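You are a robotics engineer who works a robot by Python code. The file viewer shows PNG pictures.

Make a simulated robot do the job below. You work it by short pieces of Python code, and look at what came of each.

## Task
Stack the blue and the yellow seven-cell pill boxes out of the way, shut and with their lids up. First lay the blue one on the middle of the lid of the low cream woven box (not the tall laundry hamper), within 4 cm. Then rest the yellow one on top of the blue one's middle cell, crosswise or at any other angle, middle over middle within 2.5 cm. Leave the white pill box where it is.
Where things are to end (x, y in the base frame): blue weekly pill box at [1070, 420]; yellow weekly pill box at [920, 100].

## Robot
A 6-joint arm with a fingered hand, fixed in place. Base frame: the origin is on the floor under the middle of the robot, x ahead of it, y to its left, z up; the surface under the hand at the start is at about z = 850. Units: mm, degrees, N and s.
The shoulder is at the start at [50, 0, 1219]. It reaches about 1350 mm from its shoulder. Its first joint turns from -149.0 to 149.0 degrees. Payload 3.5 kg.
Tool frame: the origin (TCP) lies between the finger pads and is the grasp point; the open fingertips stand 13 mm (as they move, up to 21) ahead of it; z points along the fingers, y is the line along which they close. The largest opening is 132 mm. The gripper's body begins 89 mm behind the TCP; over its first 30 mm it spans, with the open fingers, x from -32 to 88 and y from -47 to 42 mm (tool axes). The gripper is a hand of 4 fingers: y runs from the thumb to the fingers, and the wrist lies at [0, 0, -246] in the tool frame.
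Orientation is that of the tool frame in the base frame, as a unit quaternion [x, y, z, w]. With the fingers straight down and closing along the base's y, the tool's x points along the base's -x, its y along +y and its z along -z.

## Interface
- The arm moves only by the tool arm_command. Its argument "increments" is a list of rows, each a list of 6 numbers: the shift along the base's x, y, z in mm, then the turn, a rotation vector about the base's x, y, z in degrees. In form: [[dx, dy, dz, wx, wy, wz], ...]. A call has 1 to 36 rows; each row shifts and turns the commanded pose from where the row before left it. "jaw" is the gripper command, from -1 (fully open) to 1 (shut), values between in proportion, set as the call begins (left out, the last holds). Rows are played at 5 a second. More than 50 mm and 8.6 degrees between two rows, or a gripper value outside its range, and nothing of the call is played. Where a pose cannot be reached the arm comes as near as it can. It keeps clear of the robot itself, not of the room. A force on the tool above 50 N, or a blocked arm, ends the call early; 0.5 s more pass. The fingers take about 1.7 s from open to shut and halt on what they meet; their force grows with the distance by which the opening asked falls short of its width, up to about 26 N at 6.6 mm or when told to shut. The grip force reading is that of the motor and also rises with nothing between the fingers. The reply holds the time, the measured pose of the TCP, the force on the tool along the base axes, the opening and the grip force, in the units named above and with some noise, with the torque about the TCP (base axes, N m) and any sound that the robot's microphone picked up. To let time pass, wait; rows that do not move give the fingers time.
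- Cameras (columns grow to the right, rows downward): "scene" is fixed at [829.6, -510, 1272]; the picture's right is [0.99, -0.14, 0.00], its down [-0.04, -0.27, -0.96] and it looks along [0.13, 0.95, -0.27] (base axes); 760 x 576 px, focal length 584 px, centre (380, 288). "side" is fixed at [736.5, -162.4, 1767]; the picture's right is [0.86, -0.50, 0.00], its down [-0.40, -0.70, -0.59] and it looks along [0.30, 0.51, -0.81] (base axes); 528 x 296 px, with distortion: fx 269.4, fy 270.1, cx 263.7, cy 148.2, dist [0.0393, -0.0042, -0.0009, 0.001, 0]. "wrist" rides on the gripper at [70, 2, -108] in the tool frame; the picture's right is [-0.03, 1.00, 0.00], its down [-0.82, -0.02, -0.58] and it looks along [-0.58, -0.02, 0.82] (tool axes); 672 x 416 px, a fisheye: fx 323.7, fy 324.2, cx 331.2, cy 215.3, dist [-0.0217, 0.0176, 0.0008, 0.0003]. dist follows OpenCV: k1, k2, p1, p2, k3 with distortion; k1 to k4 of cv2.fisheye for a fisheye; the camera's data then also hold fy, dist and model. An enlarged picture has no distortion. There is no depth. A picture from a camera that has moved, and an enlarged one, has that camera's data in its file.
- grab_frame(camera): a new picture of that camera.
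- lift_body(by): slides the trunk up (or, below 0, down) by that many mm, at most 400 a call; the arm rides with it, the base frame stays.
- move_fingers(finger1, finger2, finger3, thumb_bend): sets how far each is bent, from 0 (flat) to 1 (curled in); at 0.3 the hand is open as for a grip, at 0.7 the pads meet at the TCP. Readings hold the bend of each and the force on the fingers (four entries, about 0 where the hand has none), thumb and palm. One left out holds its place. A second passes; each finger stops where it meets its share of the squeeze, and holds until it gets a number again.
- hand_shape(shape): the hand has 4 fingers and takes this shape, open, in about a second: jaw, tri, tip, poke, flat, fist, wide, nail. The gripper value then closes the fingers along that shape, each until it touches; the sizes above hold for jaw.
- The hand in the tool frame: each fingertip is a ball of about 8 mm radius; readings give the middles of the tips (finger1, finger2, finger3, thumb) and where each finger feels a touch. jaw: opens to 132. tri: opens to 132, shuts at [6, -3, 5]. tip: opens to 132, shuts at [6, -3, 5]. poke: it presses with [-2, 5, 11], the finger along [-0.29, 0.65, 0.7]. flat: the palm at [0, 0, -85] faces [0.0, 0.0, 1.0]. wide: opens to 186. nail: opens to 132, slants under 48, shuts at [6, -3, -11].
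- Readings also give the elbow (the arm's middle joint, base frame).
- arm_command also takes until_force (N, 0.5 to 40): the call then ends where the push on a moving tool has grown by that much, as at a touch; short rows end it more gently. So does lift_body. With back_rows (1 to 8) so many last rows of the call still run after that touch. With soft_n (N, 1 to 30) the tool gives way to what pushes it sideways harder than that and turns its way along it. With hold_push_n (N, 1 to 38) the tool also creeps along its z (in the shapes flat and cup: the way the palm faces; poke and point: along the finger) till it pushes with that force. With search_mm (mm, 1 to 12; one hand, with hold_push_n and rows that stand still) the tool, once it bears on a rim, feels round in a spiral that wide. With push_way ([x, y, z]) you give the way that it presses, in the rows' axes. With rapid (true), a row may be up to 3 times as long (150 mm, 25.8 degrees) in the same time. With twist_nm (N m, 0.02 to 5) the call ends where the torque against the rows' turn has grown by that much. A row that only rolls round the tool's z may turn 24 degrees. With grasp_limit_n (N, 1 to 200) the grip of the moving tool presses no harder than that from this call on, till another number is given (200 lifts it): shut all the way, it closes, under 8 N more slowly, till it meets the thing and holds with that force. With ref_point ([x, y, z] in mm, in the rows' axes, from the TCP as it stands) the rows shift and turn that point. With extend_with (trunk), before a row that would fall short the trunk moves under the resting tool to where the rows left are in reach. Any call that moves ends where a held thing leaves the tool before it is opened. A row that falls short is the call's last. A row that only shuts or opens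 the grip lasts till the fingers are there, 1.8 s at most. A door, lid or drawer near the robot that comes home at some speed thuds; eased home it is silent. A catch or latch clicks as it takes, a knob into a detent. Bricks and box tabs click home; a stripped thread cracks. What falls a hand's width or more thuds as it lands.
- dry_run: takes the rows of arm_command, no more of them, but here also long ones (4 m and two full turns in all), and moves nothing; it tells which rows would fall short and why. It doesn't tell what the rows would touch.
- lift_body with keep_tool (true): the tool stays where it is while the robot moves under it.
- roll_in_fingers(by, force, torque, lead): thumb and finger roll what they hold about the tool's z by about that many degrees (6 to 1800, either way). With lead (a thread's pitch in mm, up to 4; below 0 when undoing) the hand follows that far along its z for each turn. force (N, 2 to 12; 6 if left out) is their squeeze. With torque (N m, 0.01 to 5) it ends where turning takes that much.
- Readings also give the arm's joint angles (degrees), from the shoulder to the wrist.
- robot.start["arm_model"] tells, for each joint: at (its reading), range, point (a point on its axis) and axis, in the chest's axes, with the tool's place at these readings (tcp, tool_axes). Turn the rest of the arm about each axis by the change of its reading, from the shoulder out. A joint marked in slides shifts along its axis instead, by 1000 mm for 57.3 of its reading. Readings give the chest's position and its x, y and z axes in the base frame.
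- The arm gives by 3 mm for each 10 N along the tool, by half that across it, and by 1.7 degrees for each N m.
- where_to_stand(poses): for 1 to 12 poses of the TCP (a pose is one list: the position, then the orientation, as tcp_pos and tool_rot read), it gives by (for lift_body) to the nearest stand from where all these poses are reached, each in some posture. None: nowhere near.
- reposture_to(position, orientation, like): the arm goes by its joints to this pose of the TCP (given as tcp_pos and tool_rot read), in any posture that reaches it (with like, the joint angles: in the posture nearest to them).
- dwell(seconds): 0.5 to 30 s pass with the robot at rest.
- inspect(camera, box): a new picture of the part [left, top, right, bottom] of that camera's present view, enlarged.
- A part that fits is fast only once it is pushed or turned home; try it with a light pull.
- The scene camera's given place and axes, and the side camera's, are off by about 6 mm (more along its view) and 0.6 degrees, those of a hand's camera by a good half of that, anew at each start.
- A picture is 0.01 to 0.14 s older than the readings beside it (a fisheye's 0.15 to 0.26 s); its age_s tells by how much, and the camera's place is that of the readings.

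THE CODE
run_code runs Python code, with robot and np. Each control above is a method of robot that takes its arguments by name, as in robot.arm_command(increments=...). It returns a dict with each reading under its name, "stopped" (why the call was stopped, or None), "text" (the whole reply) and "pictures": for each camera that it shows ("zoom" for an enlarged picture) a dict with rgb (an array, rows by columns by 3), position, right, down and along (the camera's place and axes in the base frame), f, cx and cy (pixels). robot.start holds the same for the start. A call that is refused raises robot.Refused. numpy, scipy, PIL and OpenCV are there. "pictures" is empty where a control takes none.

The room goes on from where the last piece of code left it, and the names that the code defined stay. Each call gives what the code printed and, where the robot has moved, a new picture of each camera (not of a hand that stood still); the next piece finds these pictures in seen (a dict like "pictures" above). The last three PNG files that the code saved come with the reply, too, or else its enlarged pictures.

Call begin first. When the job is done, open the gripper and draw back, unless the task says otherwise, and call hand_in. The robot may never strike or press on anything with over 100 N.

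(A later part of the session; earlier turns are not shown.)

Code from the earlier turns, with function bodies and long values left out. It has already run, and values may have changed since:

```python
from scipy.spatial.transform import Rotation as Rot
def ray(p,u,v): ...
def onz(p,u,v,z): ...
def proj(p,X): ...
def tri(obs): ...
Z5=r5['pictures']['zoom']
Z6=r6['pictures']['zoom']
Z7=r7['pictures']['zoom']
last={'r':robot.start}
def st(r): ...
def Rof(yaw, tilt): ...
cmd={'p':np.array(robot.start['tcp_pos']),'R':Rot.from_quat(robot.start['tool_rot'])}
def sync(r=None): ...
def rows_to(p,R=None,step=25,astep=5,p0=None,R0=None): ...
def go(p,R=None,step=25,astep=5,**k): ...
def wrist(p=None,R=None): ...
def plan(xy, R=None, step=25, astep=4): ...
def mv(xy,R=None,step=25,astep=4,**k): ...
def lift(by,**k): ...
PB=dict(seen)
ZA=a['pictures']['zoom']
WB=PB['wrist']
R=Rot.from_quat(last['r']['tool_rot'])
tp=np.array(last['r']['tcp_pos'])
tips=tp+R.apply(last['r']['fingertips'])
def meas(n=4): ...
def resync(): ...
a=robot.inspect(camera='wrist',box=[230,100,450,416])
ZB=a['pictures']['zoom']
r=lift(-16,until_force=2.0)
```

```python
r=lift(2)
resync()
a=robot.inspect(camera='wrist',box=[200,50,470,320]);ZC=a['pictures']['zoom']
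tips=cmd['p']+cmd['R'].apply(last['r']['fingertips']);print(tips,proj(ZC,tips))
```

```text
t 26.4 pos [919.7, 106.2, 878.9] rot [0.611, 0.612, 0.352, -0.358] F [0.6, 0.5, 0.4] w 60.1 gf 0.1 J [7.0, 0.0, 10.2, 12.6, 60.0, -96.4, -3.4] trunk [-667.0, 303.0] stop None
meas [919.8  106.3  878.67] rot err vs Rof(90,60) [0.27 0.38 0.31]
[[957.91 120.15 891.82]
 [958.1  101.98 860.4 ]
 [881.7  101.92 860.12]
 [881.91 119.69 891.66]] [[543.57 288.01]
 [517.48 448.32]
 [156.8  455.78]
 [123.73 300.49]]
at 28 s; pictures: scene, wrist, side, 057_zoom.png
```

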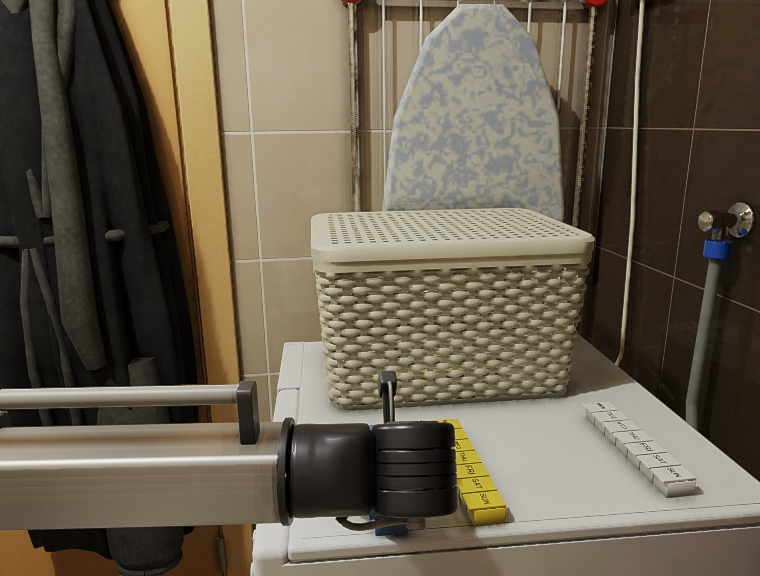

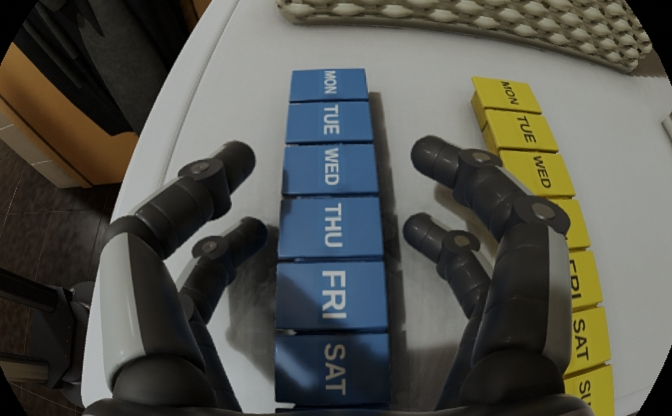

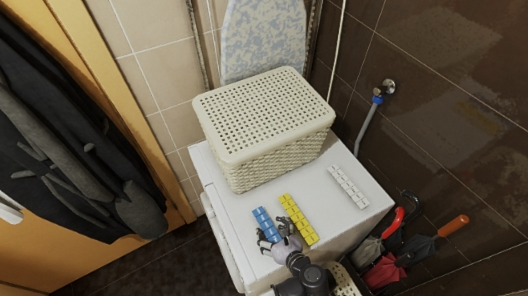

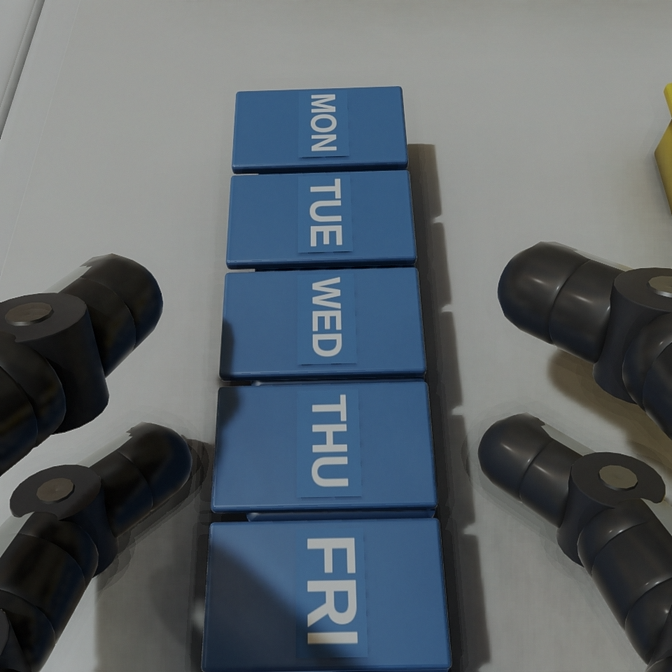

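```python
for z in (871,872.5,874):
    pts=np.array([onz(ZC,u,v,z) for u,v in [(236,92),(402,87),(218,387),(428,381),(211,512),(437,509)]]);print(z,pts[:,:2].ravel(),'THU mid',pts[2:].mean(0))
print(tri([(ZC,236,92),(ZB,249,15),(ZA,280,101)]),tri([(ZC,402,87),(ZB,373,13),(ZA,381,99)]))
print(onz(ZC,515,451,860.3),onz(ZC,157,459,860.3))
```

```text
871 [895.76 198.23 938.48 198.25 896.03 112.41 938.93 112.8  896.24  85.86 938.64  85.71] THU mid [917.46  99.2  871.  ]
872.5 [896.06 196.39 938.27 196.41 896.33 111.62 938.71 112.   896.54  85.4  938.42  85.24] THU mid [917.5   98.56 872.5 ]
874 [896.37 194.54 938.05 194.57 896.64 110.83 938.49 111.2  896.84  84.93 938.2   84.78] THU mid [917.54  97.93 874.  ]
(array([894.84, 207.77, 862.76]), array([0.78, 0.9 , 0.84])) (array([939.79, 207.89, 862.36]), array([0.63, 1.07, 0.48]))
[957.52 101.41 860.3 ] [881.86 101.1  860.3 ]
at 28 s; pictures: none, as the robot has not moved
```

```python
r=mv(cmd['p'][:2]+[0.5,-3])
r=robot.arm_command(increments=[[0]*6]*5,jaw=0.33,grasp_limit_n=10);st(r)
r=robot.arm_command(increments=[[0]*6]*10,jaw=1.0,grasp_limit_n=10);print(r['text'])
a=robot.inspect(camera='wrist',box=[200,50,470,320]);ZD=a['pictures']['zoom']
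```

```text
t 29.0 pos [919.9, 103.3, 879.4] rot [0.611, 0.612, 0.352, -0.358] F [-0.1, 0.0, 0.9] w 60.1 gf 0.1 J [7.2, 0.0, 10.2, 12.6, 60.0, -96.6, -3.5] trunk [-667.0, 303.0] stop None
t 30.5 pos [920.0, 103.3, 879.3] rot [0.611, 0.612, 0.352, -0.358] F [0.7, 1.2, -0.4] w 44.2 gf 0.1 J [7.2, 0.0, 10.2, 12.6, 60.0, -96.6, -3.4] trunk [-667.0, 303.0] stop None
clock: 37.5
tcp_pos: [920.0, 103.4, 879.3]
tool_rot: [0.611, 0.612, 0.352, -0.358]
force: [-0.3, 0.6, -0.1]
mean force: [0.16, -0.11, -0.23]
wrist_torque: [-0.02, -0.03, -0.02]
gripper_width: 7.7
gripper_force: 10.1
shape: jaw
bend: [0.71, 0.61, 0.61, 0.7]
finger forces: [0.1, 8.0, 8.0, 0.0, 0.0, 0.0]
fingertips: [[18.1, 5.9, 4.8], [-17.9, 22.1, 5.3], [-18.3, -23.1, 5.9], [18.0, -3.7, 4.9]]
touch: [-, [-18.3, 17.6, 5.2], [-16.9, -17.5, 4.3], -]
joint angles: [7.2, 0.0, 10.2, 12.6, 60.0, -96.6, -3.4]
elbow: [820.6, -95.3, 1003.6]
joints allow a turn about the tool's z of: [170.0, -160.0]
trunk travel left (down, up): [-667.0, 303.0]
chest position: [0.4, -0.1, 1003.5]
chest axes: [[1.0, 0.0, 0.0], [0.0, 1.0, 0.0], [0.0, 0.0, 1.0]]
at 38 s; pictures: scene, wrist, side, 063_zoom.png
```

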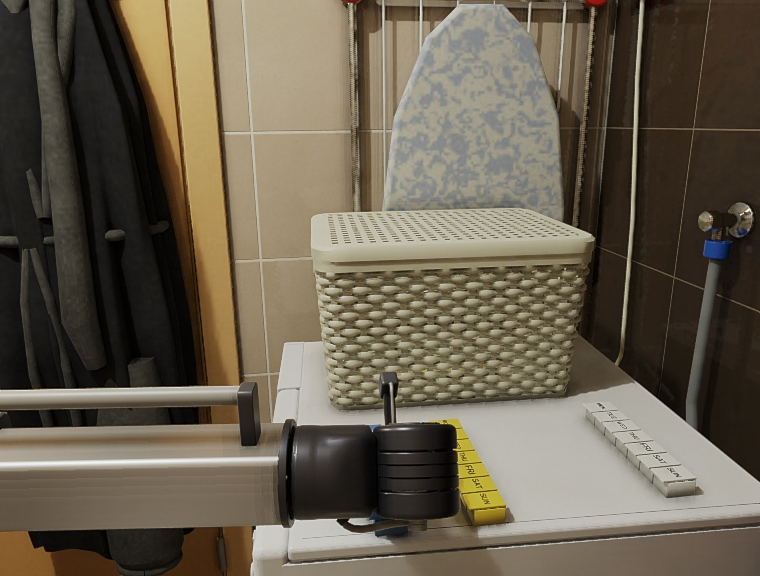

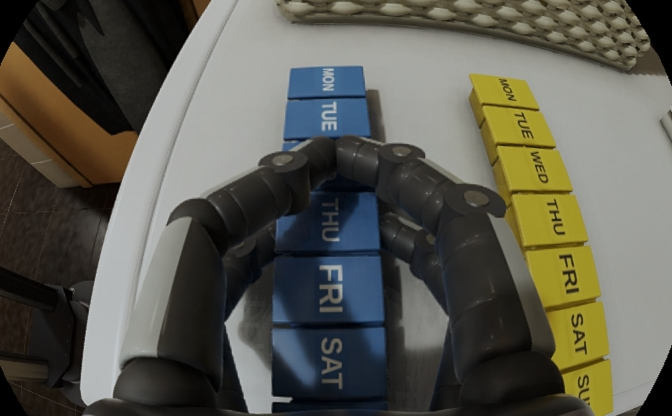

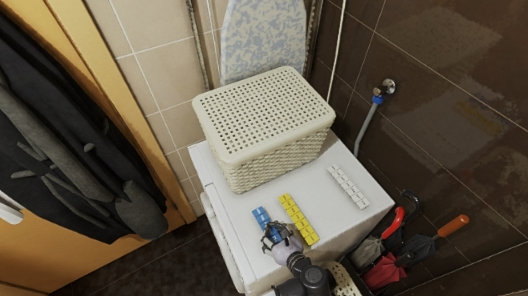

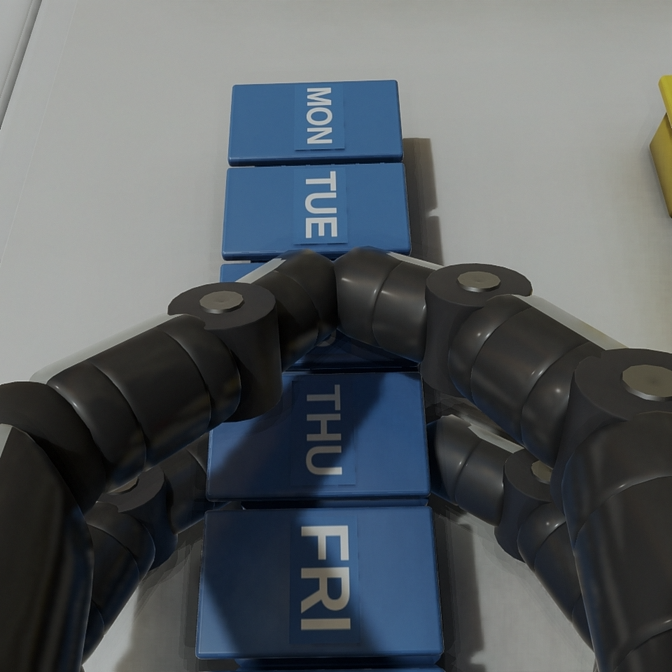

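```python
r=lift(6)
r=lift(9)
r=robot.dwell(seconds=1.5);print(r['text'])
a=robot.inspect(camera='wrist',box=[200,50,470,320]);ZE=a['pictures']['zoom']
a=robot.inspect(camera='scene',box=[330,470,450,560])
```

```text
t 40.1 pos [920.0, 104.2, 884.2] rot [0.611, 0.612, 0.352, -0.358] F [-0.3, 0.2, -0.9] w 7.7 gf 10.0 J [7.2, 0.0, 10.2, 12.6, 60.0, -96.6, -3.4] trunk [-673.0, 297.0] stop None
t 40.8 pos [920.4, 103.6, 895.9] rot [0.611, 0.612, 0.352, -0.358] F [0.0, 0.0, -0.2] w 7.7 gf 10.2 J [7.2, 0.0, 10.2, 12.6, 60.0, -96.6, -3.4] trunk [-682.0, 288.0] stop None
clock: 42.3
tcp_pos: [920.4, 103.6, 895.5]
tool_rot: [0.611, 0.612, 0.352, -0.358]
force: [0.1, -0.3, -0.5]
mean force: [-0.06, -0.04, -0.59]
wrist_torque: [0.02, -0.01, -0.02]
gripper_width: 7.7
gripper_force: 10.2
shape: jaw
bend: [0.71, 0.61, 0.61, 0.7]
finger forces: [0.0, 7.9, 7.9, 0.0, 0.1, 0.1]
fingertips: [[18.1, 5.9, 4.8], [-17.9, 22.1, 5.3], [-18.3, -23.1, 5.9], [18.0, -3.7, 4.9]]
touch: [-, [-17.9, 18.0, 5.2], [-17.6, -17.3, 4.8], -]
joint angles: [7.2, 0.0, 10.2, 12.6, 60.0, -96.6, -3.4]
elbow: [821.9, -96.3, 1018.8]
trunk travel left (down, up): [-682.0, 288.0]
chest position: [-0.2, -1.1, 1016.5]
chest axes: [[1.0, 0.0, 0.0], [0.0, 1.0, 0.0], [0.0, 0.0, 1.0]]
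at 42 s; pictures: scene, wrist, side, 068_zoom.png, 069_zoom.png
```

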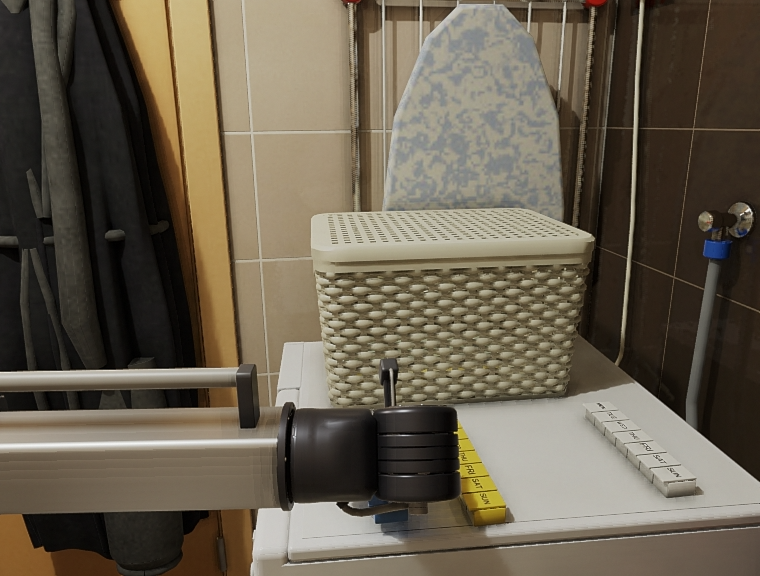

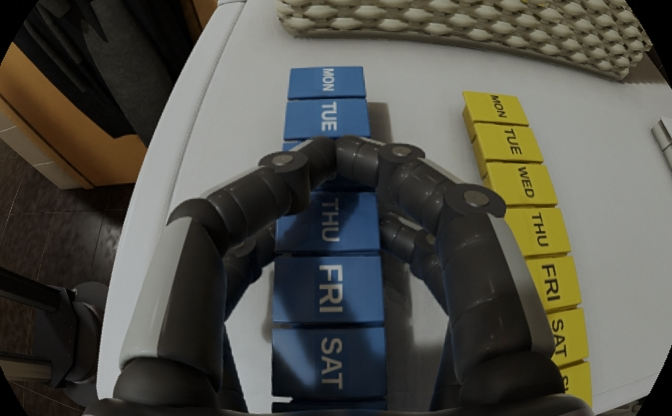

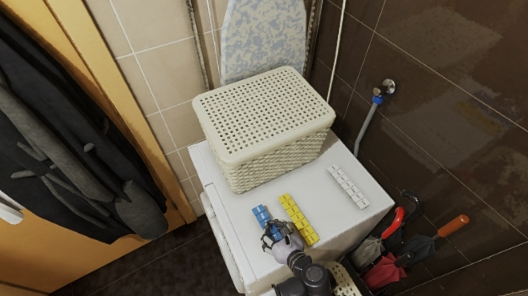

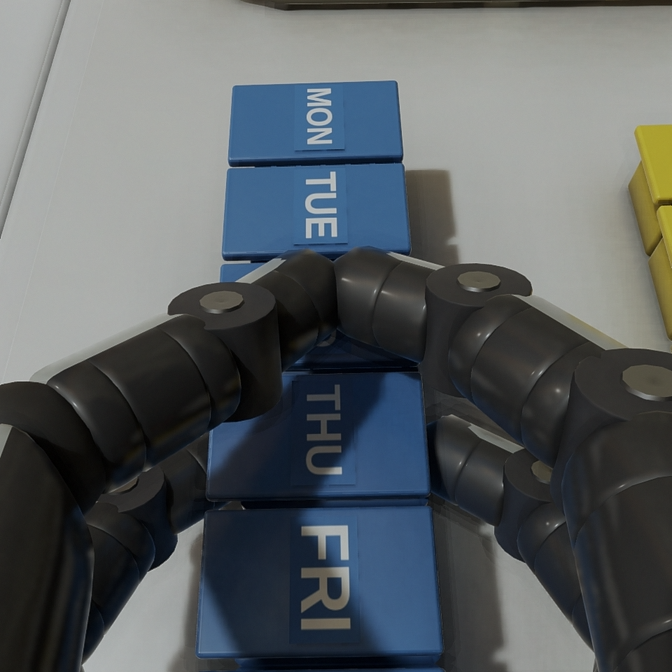

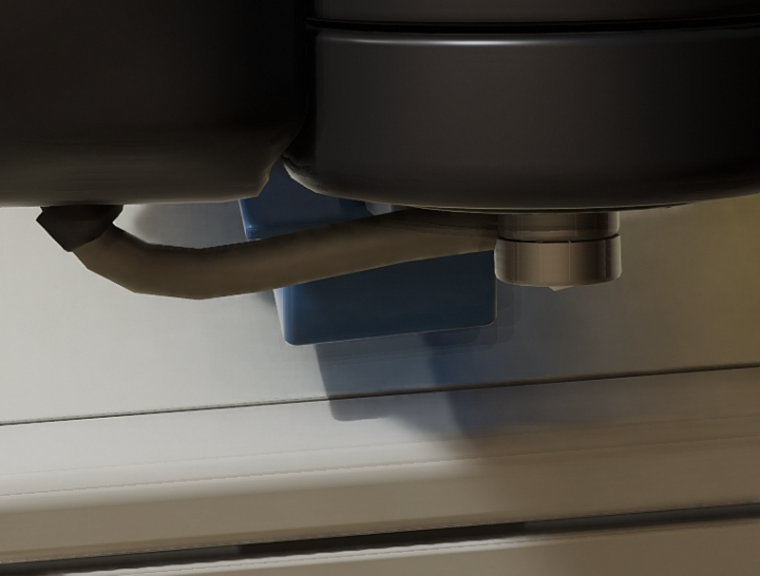

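```python
r=lift(100)
r=lift(100)
r=lift(85)
resync()
print(last['r']['text'])
```

```text
t 46.0 pos [920.3, 105.0, 994.1] rot [0.611, 0.612, 0.352, -0.358] F [-0.6, 0.5, -0.1] w 7.7 gf 10.4 J [7.2, 0.0, 10.2, 12.6, 60.0, -96.6, -3.5] trunk [-782.0, 188.0] stop None
t 47.7 pos [920.4, 103.6, 1094.1] rot [0.612, 0.612, 0.351, -0.356] F [0.7, 0.6, -0.2] w 7.7 gf 9.2 J [7.2, 0.0, 10.2, 12.6, 59.9, -96.6, -3.5] trunk [-882.0, 88.0] stop None
t 49.2 pos [918.9, 104.1, 1180.1] rot [0.612, 0.612, 0.351, -0.356] F [-0.7, 0.2, -1.1] w 7.7 gf 10.2 J [7.2, 0.0, 10.2, 12.6, 59.9, -96.6, -3.5] trunk [-967.0, 3.0] stop None
meas [ 918.75  104.1  1180.3 ] rot err vs Rof(90,60) [0.2  0.31 0.27]
clock: 51.2
tcp_pos: [918.7, 104.1, 1180.3]
tool_rot: [0.611, 0.612, 0.352, -0.357]
force: [-1.1, -0.9, -0.4]
mean force: [0.47, -0.38, -0.55]
wrist_torque: [0.0, 0.04, 0.0]
gripper_width: 7.7
gripper_force: 9.6
shape: jaw
bend: [0.71, 0.61, 0.61, 0.7]
finger forces: [0.1, 8.0, 7.9, 0.0, 0.0, 0.0]
fingertips: [[18.1, 5.9, 4.8], [-17.9, 22.1, 5.3], [-18.3, -23.1, 5.9], [18.0, -3.7, 4.9]]
touch: [-, [-18.6, 17.0, 4.8], [-17.8, -17.6, 5.9], -]
joint angles: [7.2, 0.0, 10.2, 12.6, 60.0, -96.6, -3.5]
elbow: [823.5, -96.5, 1302.0]
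trunk travel left (down, up): [-967.0, 3.0]
chest position: [-0.7, -0.2, 1301.0]
chest axes: [[1.0, 0.0, 0.0], [0.0, 1.0, 0.0], [0.0, 0.0, 1.0]]
at 51 s; pictures: scene, wrist, side
```

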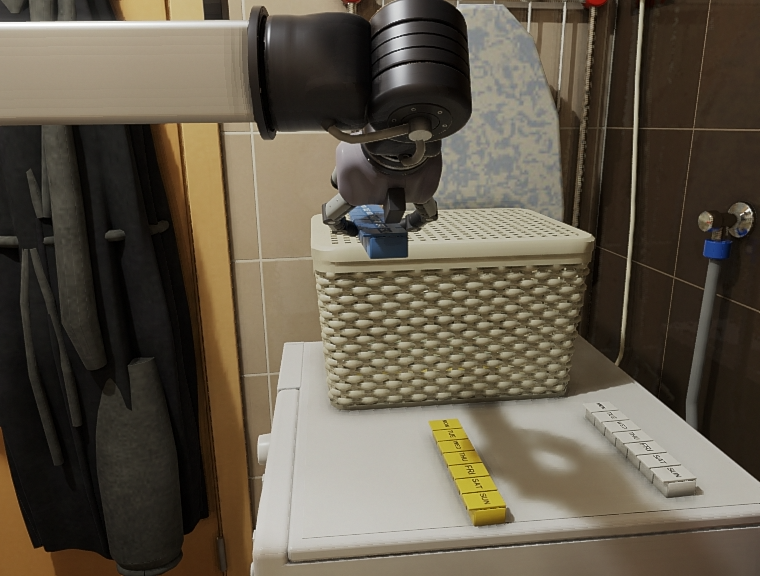

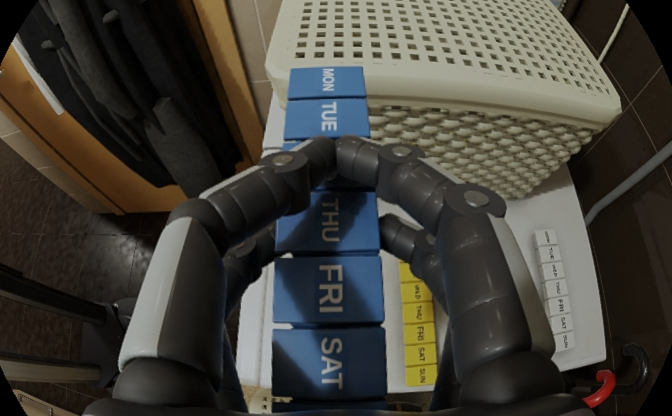

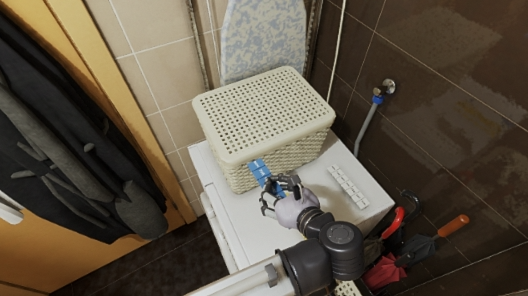

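```python
PC=dict(seen)
r=mv([1058,130],step=15)
a=robot.inspect(camera='side',box=[180,55,350,180]);ZS=a['pictures']['zoom']
a=robot.inspect(camera='wrist',box=[100,0,580,200]);ZW=a['pictures']['zoom']
```

```text
t 55.7 pos [1058.8, 129.5, 1180.2] rot [0.612, 0.613, 0.351, -0.357] F [0.5, 0.2, 0.5] w 7.7 gf 10.2 J [4.8, 0.0, 14.2, 16.4, 60.0, -94.6, -2.2] trunk [-967.0, 3.0] stop None
at 56 s; pictures: scene, wrist, side, 081_zoom.png, 082_zoom.png
```

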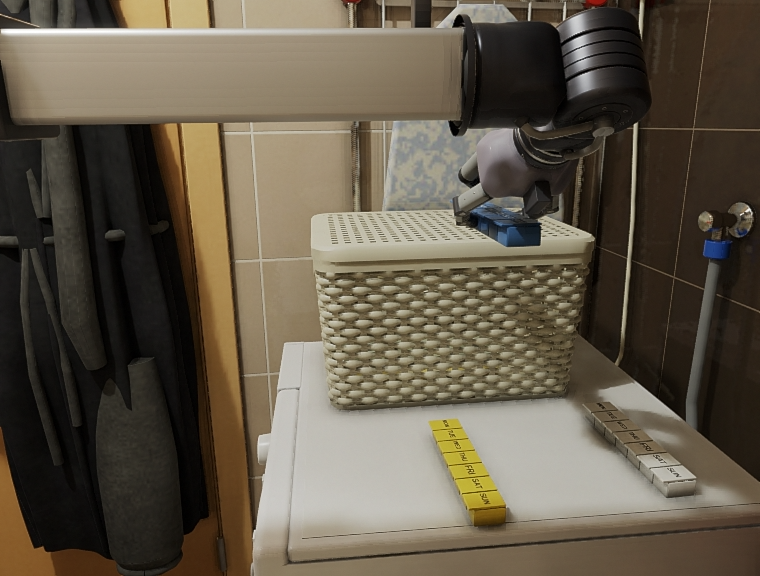

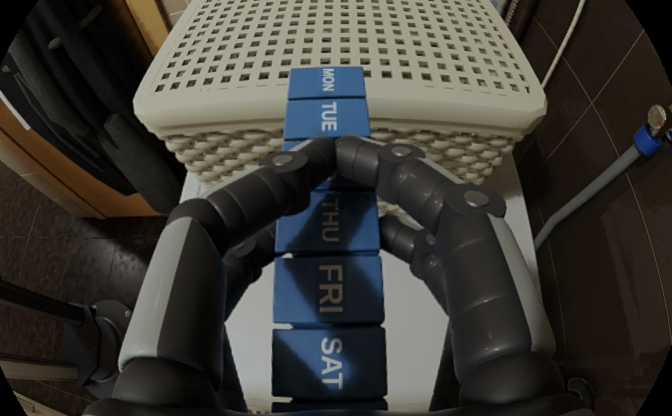

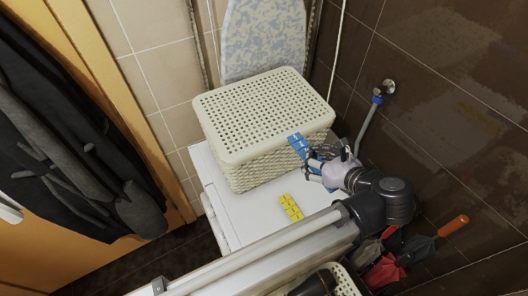

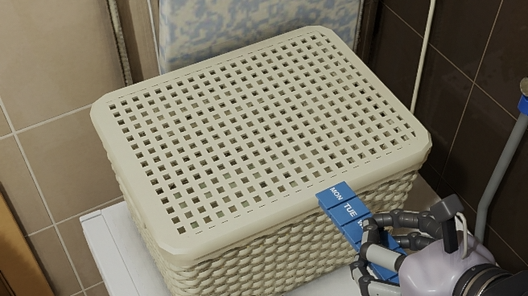

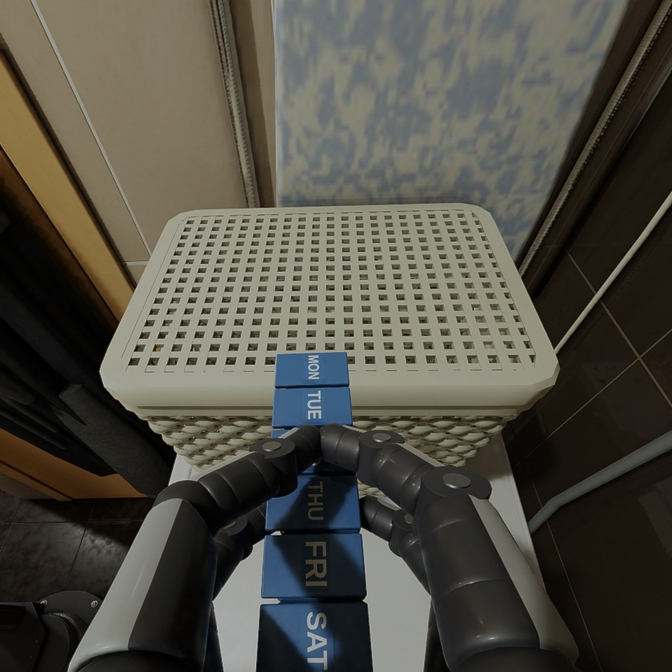

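```python
print(tri([(ZW,134,361),(ZS,181,231),(Z7,217,305)]))
print(tri([(ZW,189,221),(ZS,112,107),(Z7,190,158)]))
print(tri([(ZW,516,359),(ZS,406,138),(Z6,528,264)]))
for z in (1110,1115):
    c=np.array([onz(ZW,u,v,z) for u,v in [(101,372),(168,218),(490,211),(556,362),(120,385),(535,378),(190,209),(465,203)]])
    print(z,c[:,:2].round(0).tolist(),'mid x',c[:4,0].mean(),'mid y',c[4:,1].mean())
    c=np.array([onz(ZS,u,v,z) for u,v in [(172,255),(95,103),(325,27),(431,143)]]);print('side',c[:,:2].round(0).tolist(),c.mean(0))
```

```text
(array([ 882.96,  299.53, 1105.49]), array([4.36, 4.63, 6.66]))
(array([ 891.48,  550.06, 1106.69]), array([4.62, 5.18, 8.38]))
(array([1217.32,  273.43, 1117.88]), array([5.18, 3.71, 8.76]))
1110 [[864.0, 284.0], [868.0, 557.0], [1275.0, 541.0], [1264.0, 280.0], [886.0, 267.0], [1240.0, 262.0], [893.0, 578.0], [1249.0, 564.0]] mid x 1067.7115115377267 mid y 417.9187256849216
side [[859.0, 265.0], [876.0, 563.0], [1266.0, 542.0], [1251.0, 253.0]] [1063.29  405.65 1110.  ]
1115 [[869.0, 278.0], [873.0, 544.0], [1269.0, 529.0], [1258.0, 274.0], [891.0, 262.0], [1236.0, 257.0], [897.0, 565.0], [1244.0, 551.0]] mid x 1067.518368910412 mid y 408.51028663861734
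side [[858.0, 262.0], [875.0, 557.0], [1262.0, 537.0], [1247.0, 249.0]] [1060.8   401.33 1115.  ]
at 56 s; pictures: none, as the robot has not moved
```

```python
r=mv([1067,419.5],step=15)
a=robot.inspect(camera='side',box=[180,55,350,180]);ZS2=a['pictures']['zoom']
a=robot.inspect(camera='scene',box=[370,150,550,280])
print(r['text'])
```

```text
t 62.1 pos [1067.7, 419.3, 1178.8] rot [0.612, 0.612, 0.351, -0.356] F [0.4, 0.0, -0.9] w 7.7 gf 10.3 J [-11.5, 0.0, 15.0, 17.1, 59.6, -80.4, 5.9] trunk [-967.0, 3.0] stop None
clock: 62.1
tcp_pos: [1067.7, 419.3, 1178.8]
tool_rot: [0.612, 0.612, 0.351, -0.356]
force: [0.4, 0.0, -0.9]
wrist_torque: [0.01, 0.03, -0.02]
gripper_width: 7.7
gripper_force: 10.3
shape: jaw
bend: [0.71, 0.61, 0.61, 0.7]
finger forces: [0.0, 8.0, 8.0, 0.1, 0.0, 0.0]
fingertips: [[18.1, 5.9, 4.8], [-17.9, 22.1, 5.3], [-18.3, -23.1, 5.9], [18.0, -3.7, 4.9]]
touch: [-, [-18.0, 18.7, 5.5], [-17.9, -18.2, 5.3], -]
joint angles: [-11.5, 0.0, 15.0, 17.1, 59.6, -80.4, 5.9]
elbow: [970.9, 187.3, 1303.4]
joints allow a turn about the tool's z of: [160.0, -170.0]
trunk travel left (down, up): [-967.0, 3.0]
chest position: [-0.7, -0.1, 1301.0]
chest axes: [[1.0, 0.0, 0.0], [0.0, 1.0, -0.0001], [0.0, 0.0001, 1.0]]
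at 62 s; pictures: scene, wrist, side, 086_zoom.png, 087_zoom.png
```

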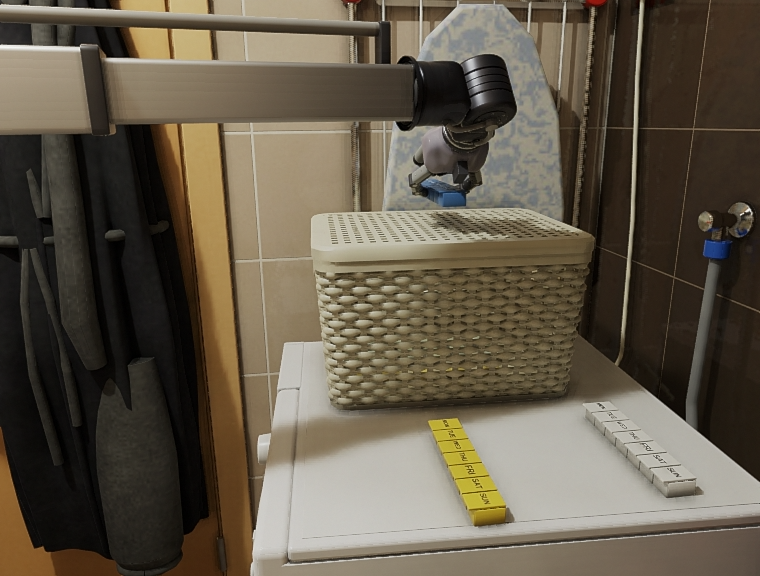

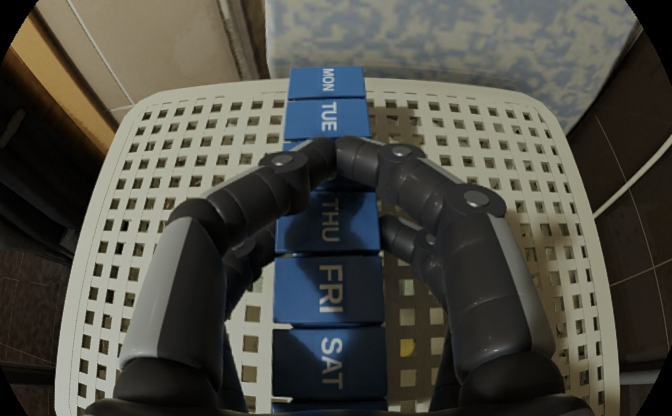

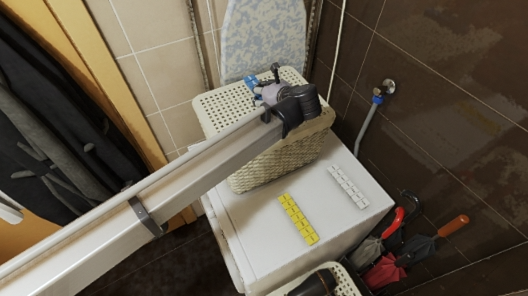

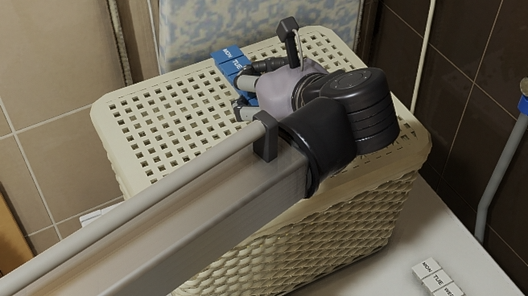

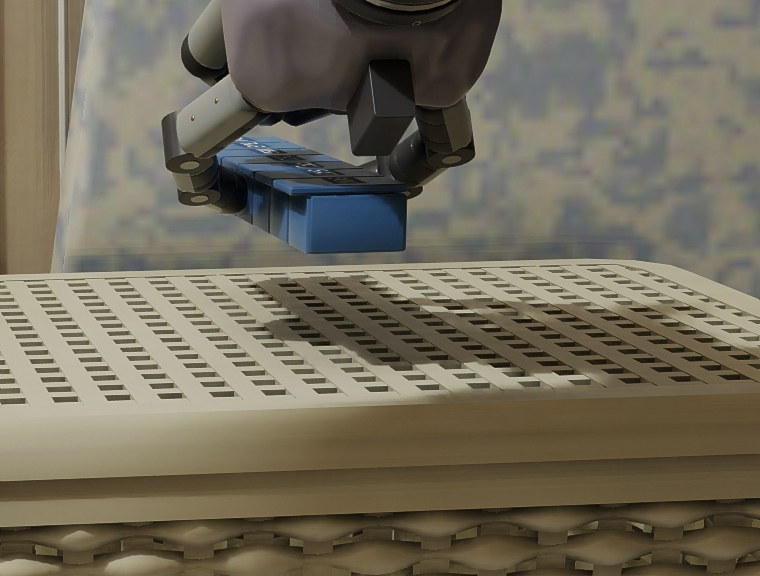

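```python
Wn=seen['wrist']
print([onz(Wn,u,v,1110).round(0) for u,v in [(250,79),(420,80),(66,290),(612,290),(100,180),(579,180)]])
r=lift(-22)
r=lift(-28,until_force=1.5)
r=robot.dwell(seconds=1);print(r['text'])
a=robot.inspect(camera='scene',box=[370,150,550,280])
```

```text
[array([ 995.,  580., 1110.]), array([1144.,  574., 1110.]), array([ 862.,  388., 1110.]), array([1275.,  381., 1110.]), array([ 870.,  484., 1110.]), array([1271.,  475., 1110.])]
t 65.1 pos [1068.3, 419.4, 1157.3] rot [0.612, 0.612, 0.353, -0.357] F [0.5, -0.4, 0.1] w 7.7 gf 9.8 J [-11.4, 0.0, 15.0, 17.1, 59.7, -80.5, 5.9] trunk [-945.0, 25.0] stop None
t 67.2 pos [1069.0, 420.0, 1137.6] rot [0.612, 0.612, 0.353, -0.356] F [-0.9, 0.2, 0.2] w 7.5 gf 9.7 J [-11.4, 0.0, 15.0, 17.1, 59.7, -80.4, 5.9] trunk [-924.0, 46.0] stop the force on the tool changed by as much as was asked; the commanded pose is now the measured one
clock: 68.2
tcp_pos: [1068.9, 420.1, 1137.5]
tool_rot: [0.612, 0.612, 0.353, -0.357]
force: [0.0, -0.8, 0.9]
mean force: [-0.02, -0.23, 0.92]
wrist_torque: [-0.02, 0.04, 0.0]
gripper_width: 7.5
gripper_force: 10.0
shape: jaw
bend: [0.71, 0.61, 0.61, 0.7]
finger forces: [0.1, 8.8, 8.8, 0.2, 0.1, 0.0]
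fingertips: [[18.1, 5.9, 4.8], [-18.1, 23.0, 5.2], [-18.4, -23.7, 3.8], [18.0, -3.7, 4.9]]
touch: [-, [-17.8, 18.2, 4.8], [-18.4, -17.7, 4.3], -]
joint angles: [-11.4, 0.0, 15.0, 17.1, 59.7, -80.4, 5.9]
elbow: [971.9, 187.7, 1259.4]
trunk travel left (down, up): [-924.0, 46.0]
chest position: [0.2, 0.0, 1259.5]
chest axes: [[1.0, 0.0, 0.0001], [0.0, 1.0, 0.0001], [-0.0001, -0.0001, 1.0]]
at 68 s; pictures: scene, wrist, side, 092_zoom.png
```

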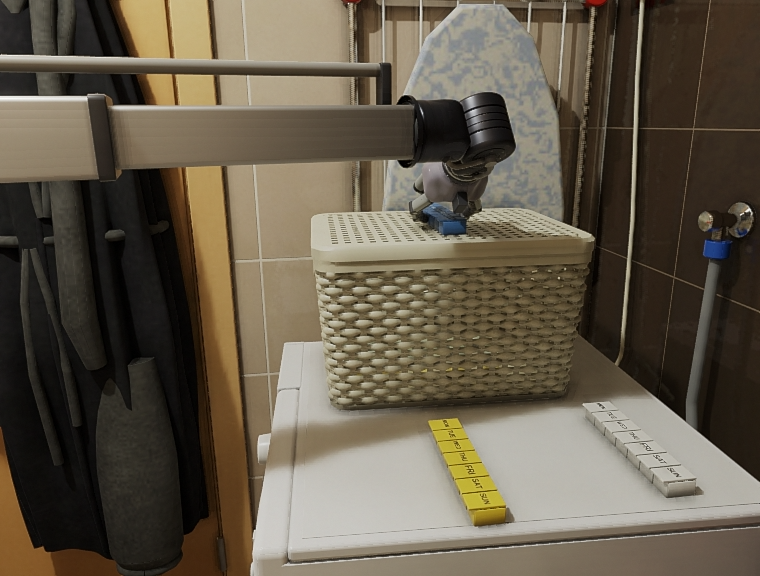

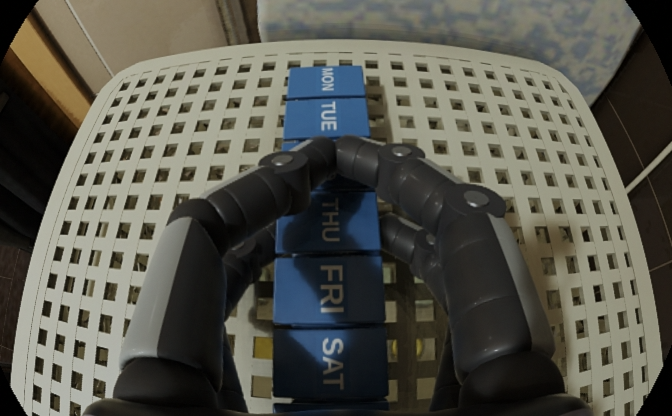

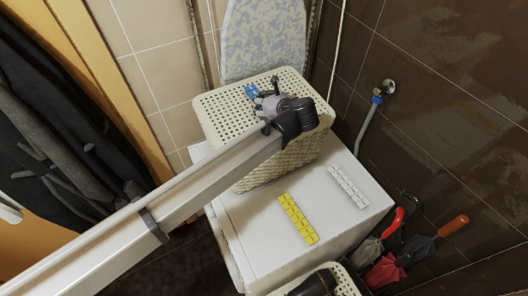

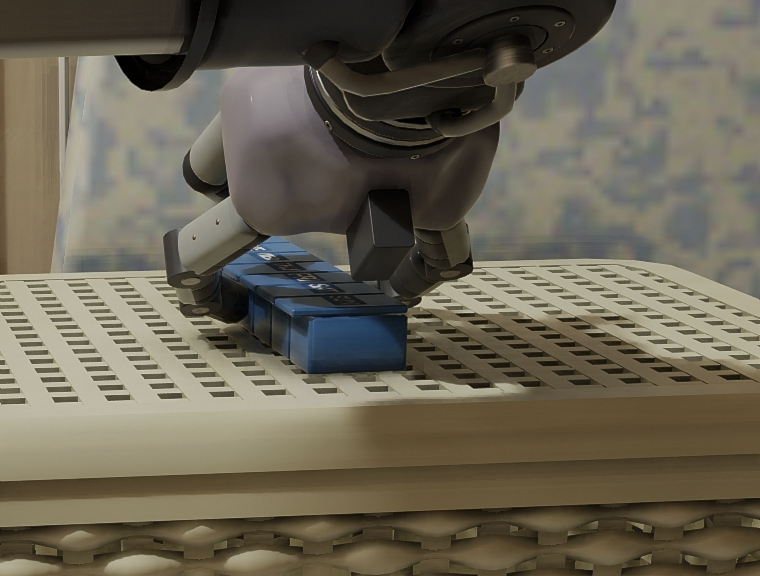

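```python
sync()
r=robot.arm_command(increments=[[0]*6]*5,jaw=0.35);st(r)
r=robot.arm_command(increments=[[0]*6]*5,jaw=0.0);print(r['text'])
```

```text
t 71.9 pos [1069.1, 420.2, 1137.4] rot [0.612, 0.612, 0.353, -0.357] F [0.2, -0.2, -0.2] w 43.0 gf 0.0 J [-11.4, 0.0, 15.0, 17.1, 59.7, -80.4, 5.9] trunk [-924.0, 46.0] stop None
clock: 73.5
tcp_pos: [1069.1, 420.2, 1137.4]
tool_rot: [0.612, 0.612, 0.353, -0.357]
force: [0.3, -0.6, -0.6]
mean force: [0.05, -0.03, 0.12]
wrist_torque: [-0.01, 0.0, 0.02]
gripper_width: 65.5
gripper_force: 0.1
shape: jaw
bend: [0.5, 0.5, 0.5, 0.5]
finger forces: [0.0, 0.0, 0.0, 0.1, 0.0, 0.1]
fingertips: [[17.9, 41.3, 4.7], [-17.9, 40.9, 6.0], [-18.2, -40.1, 4.9], [17.8, -41.9, 4.9]]
joint angles: [-11.4, 0.0, 15.0, 17.1, 59.7, -80.4, 5.9]
elbow: [971.9, 187.7, 1259.4]
joints allow a turn about the tool's z of: [160.0, -170.0]
trunk travel left (down, up): [-924.0, 46.0]
chest position: [0.3, 0.1, 1259.5]
chest axes: [[1.0, 0.0, 0.0], [0.0, 1.0, 0.0], [0.0, 0.0, 1.0]]
at 74 s; pictures: scene, wrist, side
```

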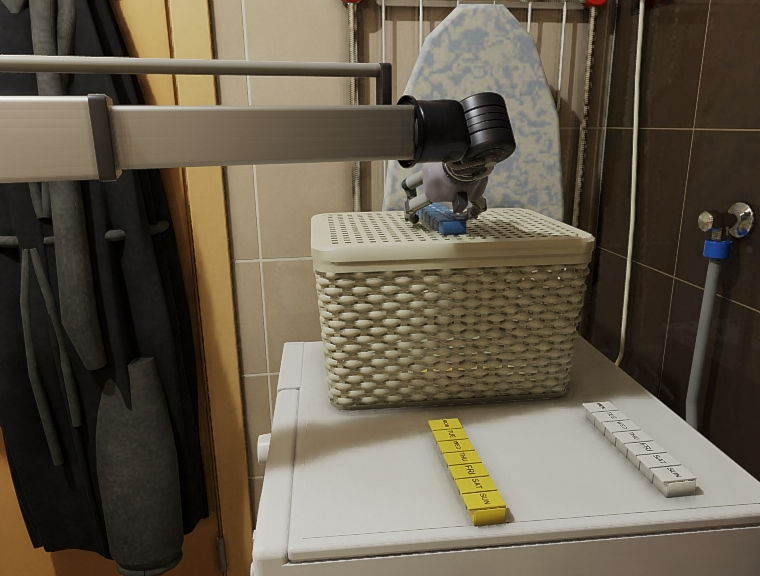

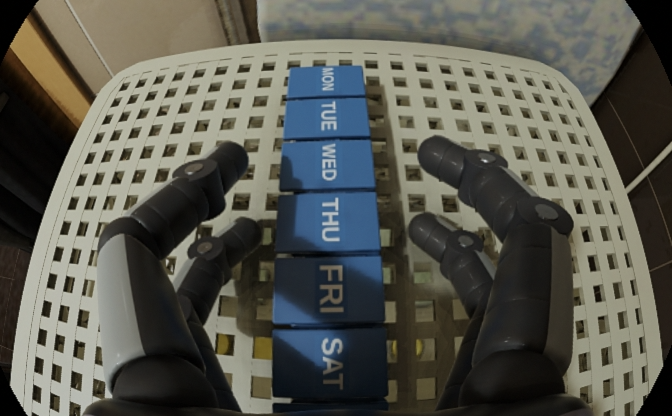

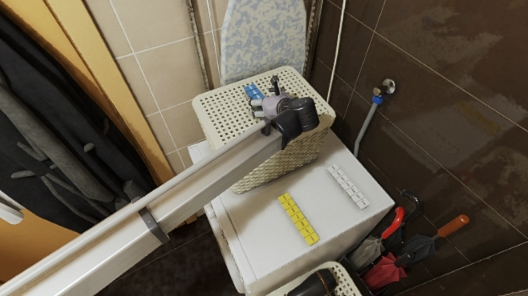

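```python
r=lift(43)
a=robot.inspect(camera='wrist',box=[200,70,470,400]);ZF=a['pictures']['zoom']
r=mv([1069,300])
a=robot.inspect(camera='wrist',box=[100,0,580,300]);ZG=a['pictures']['zoom']
r=mv([1025,105])
a=robot.inspect(camera='side',box=[180,55,350,180]);ZS3=a['pictures']['zoom']
```

```text
t 74.7 pos [1068.6, 421.1, 1179.5] rot [0.612, 0.612, 0.351, -0.356] F [-1.0, -1.0, 0.7] w 65.5 gf 0.0 J [-11.4, 0.0, 15.0, 17.1, 59.6, -80.4, 5.9] trunk [-967.0, 3.0] stop None
t 76.2 pos [1070.7, 298.8, 1178.9] rot [0.611, 0.612, 0.352, -0.358] F [1.2, 0.0, -0.3] w 65.5 gf 0.0 J [-4.8, 0.0, 14.6, 16.6, 60.2, -86.2, 2.5] trunk [-967.0, 3.0] stop None
t 78.3 pos [1025.3, 104.9, 1179.2] rot [0.611, 0.612, 0.352, -0.358] F [0.0, 0.1, -0.2] w 65.5 gf 0.0 J [6.4, 0.0, 13.4, 15.3, 60.2, -95.9, -3.0] trunk [-967.0, 3.0] stop None
at 78 s; pictures: scene, wrist, side, 098_zoom.png, 101_zoom.png, 104_zoom.png
```

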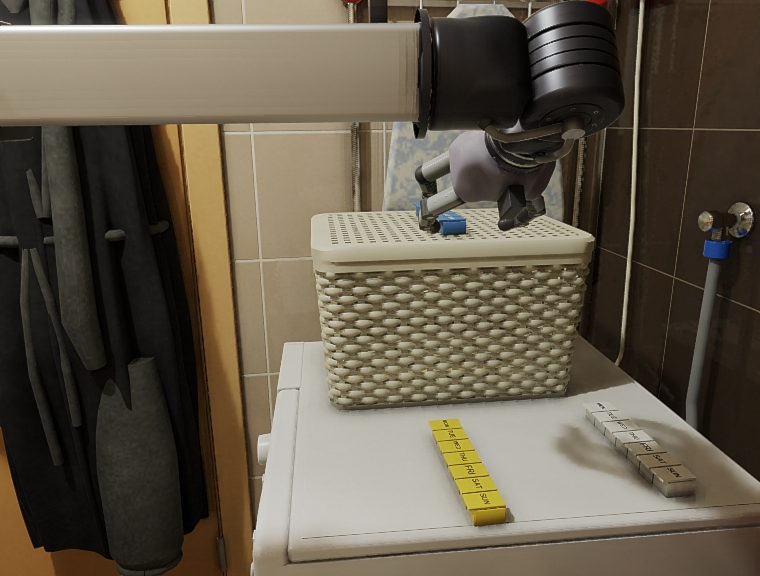

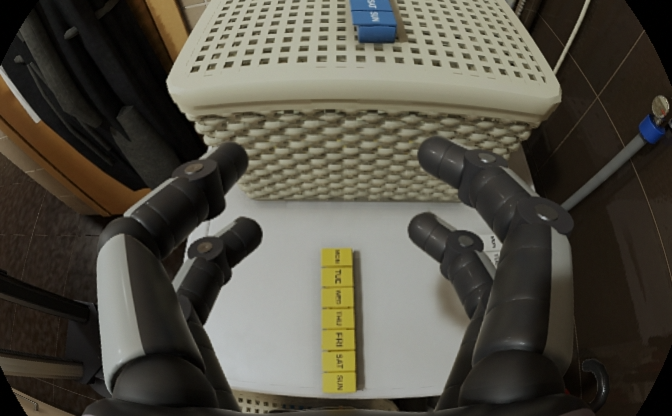

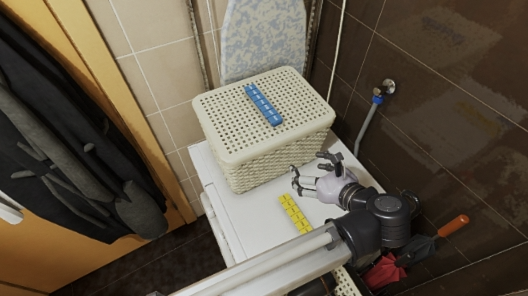

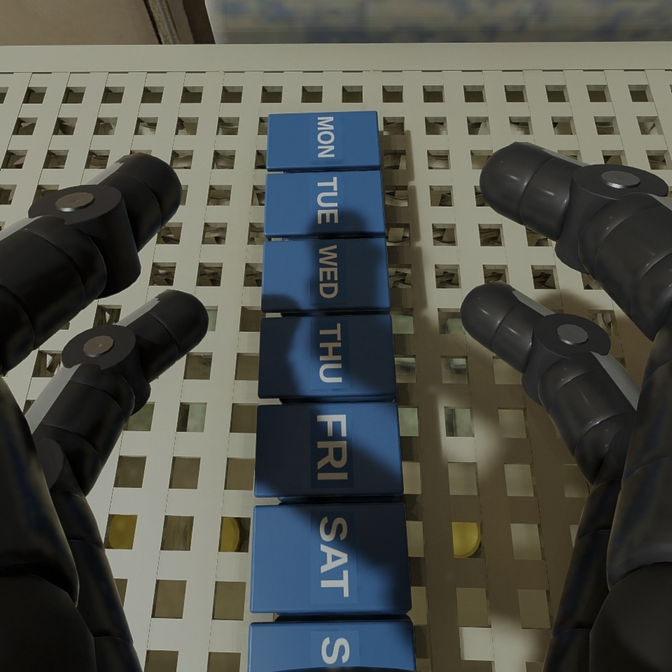

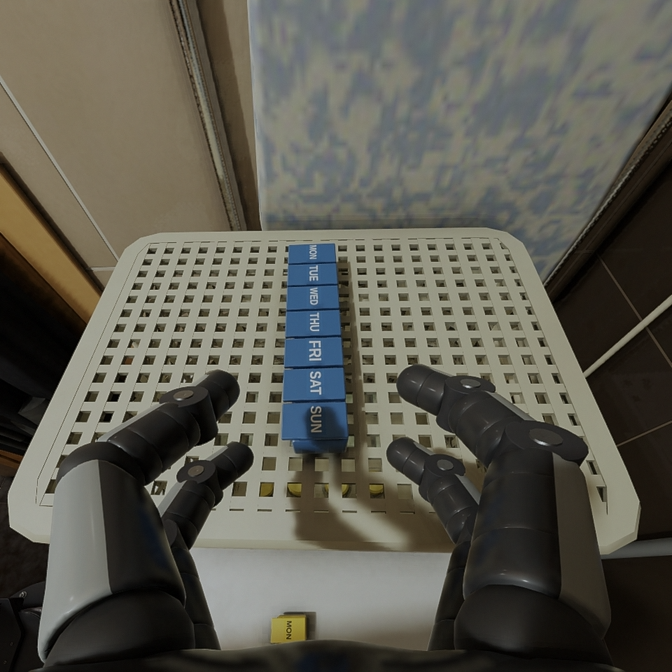

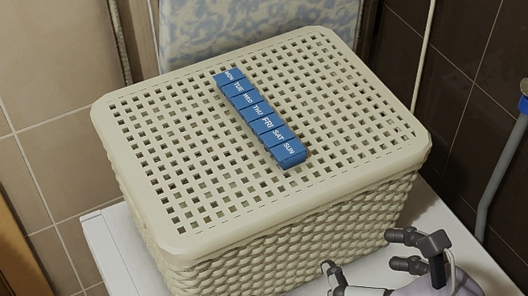

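```python
b=np.array([onz(ZG,u,v,1132) for u,v in [(289,245),(335,244),(282,440),(347,438)]]);print(b,b.mean(0))
l=np.array([onz(ZG,u,v,1107) for u,v in [(8,505),(122,250),(524,242),(640,510),(150,233),(495,229),(40,541),(600,554)]]);print(l.round(0),l[:4,0].mean(),l[4:,1].mean())
print('THU',np.mean([onz(ZF,u,v,1132) for u,v in [(262,316),(391,314),(258,398),(396,397)]],0))
r=lift(-150)
r=lift(-125)
resync()
a=robot.inspect(camera='wrist',box=[230,100,450,416]);ZH=a['pictures']['zoom']
```

```text
[[1045.18  507.18 1132.  ]
 [1086.23  506.46 1132.  ]
 [1046.68  314.97 1132.  ]
 [1086.6   315.47 1132.  ]] [1066.17  411.02 1132.  ]
[[ 863.  283. 1107.]
 [ 866.  549. 1107.]
 [1278.  541. 1107.]
 [1267.  274. 1107.]
 [ 889.  577. 1107.]
 [1255.  564. 1107.]
 [ 894.  260. 1107.]
 [1232.  249. 1107.]] 1068.6771632464095 412.7703607191959
THU [1066.74  413.34 1132.  ]
t 80.5 pos [1025.3, 105.3, 1030.3] rot [0.611, 0.613, 0.352, -0.357] F [-0.7, 0.0, 0.4] w 65.5 gf 0.1 J [6.3, 0.0, 13.5, 15.3, 60.1, -95.9, -3.0] trunk [-817.0, 153.0] stop None
t 82.4 pos [1025.1, 103.8, 904.9] rot [0.612, 0.613, 0.351, -0.356] F [0.5, 0.2, -0.5] w 65.5 gf 0.0 J [6.3, 0.0, 13.4, 15.3, 59.8, -95.8, -3.0] trunk [-692.0, 278.0] stop None
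meas [1025.15  103.9   904.75] rot err vs Rof(90,60) [-0.02  0.31  0.27]
at 84 s; pictures: scene, wrist, side, 112_zoom.png
```

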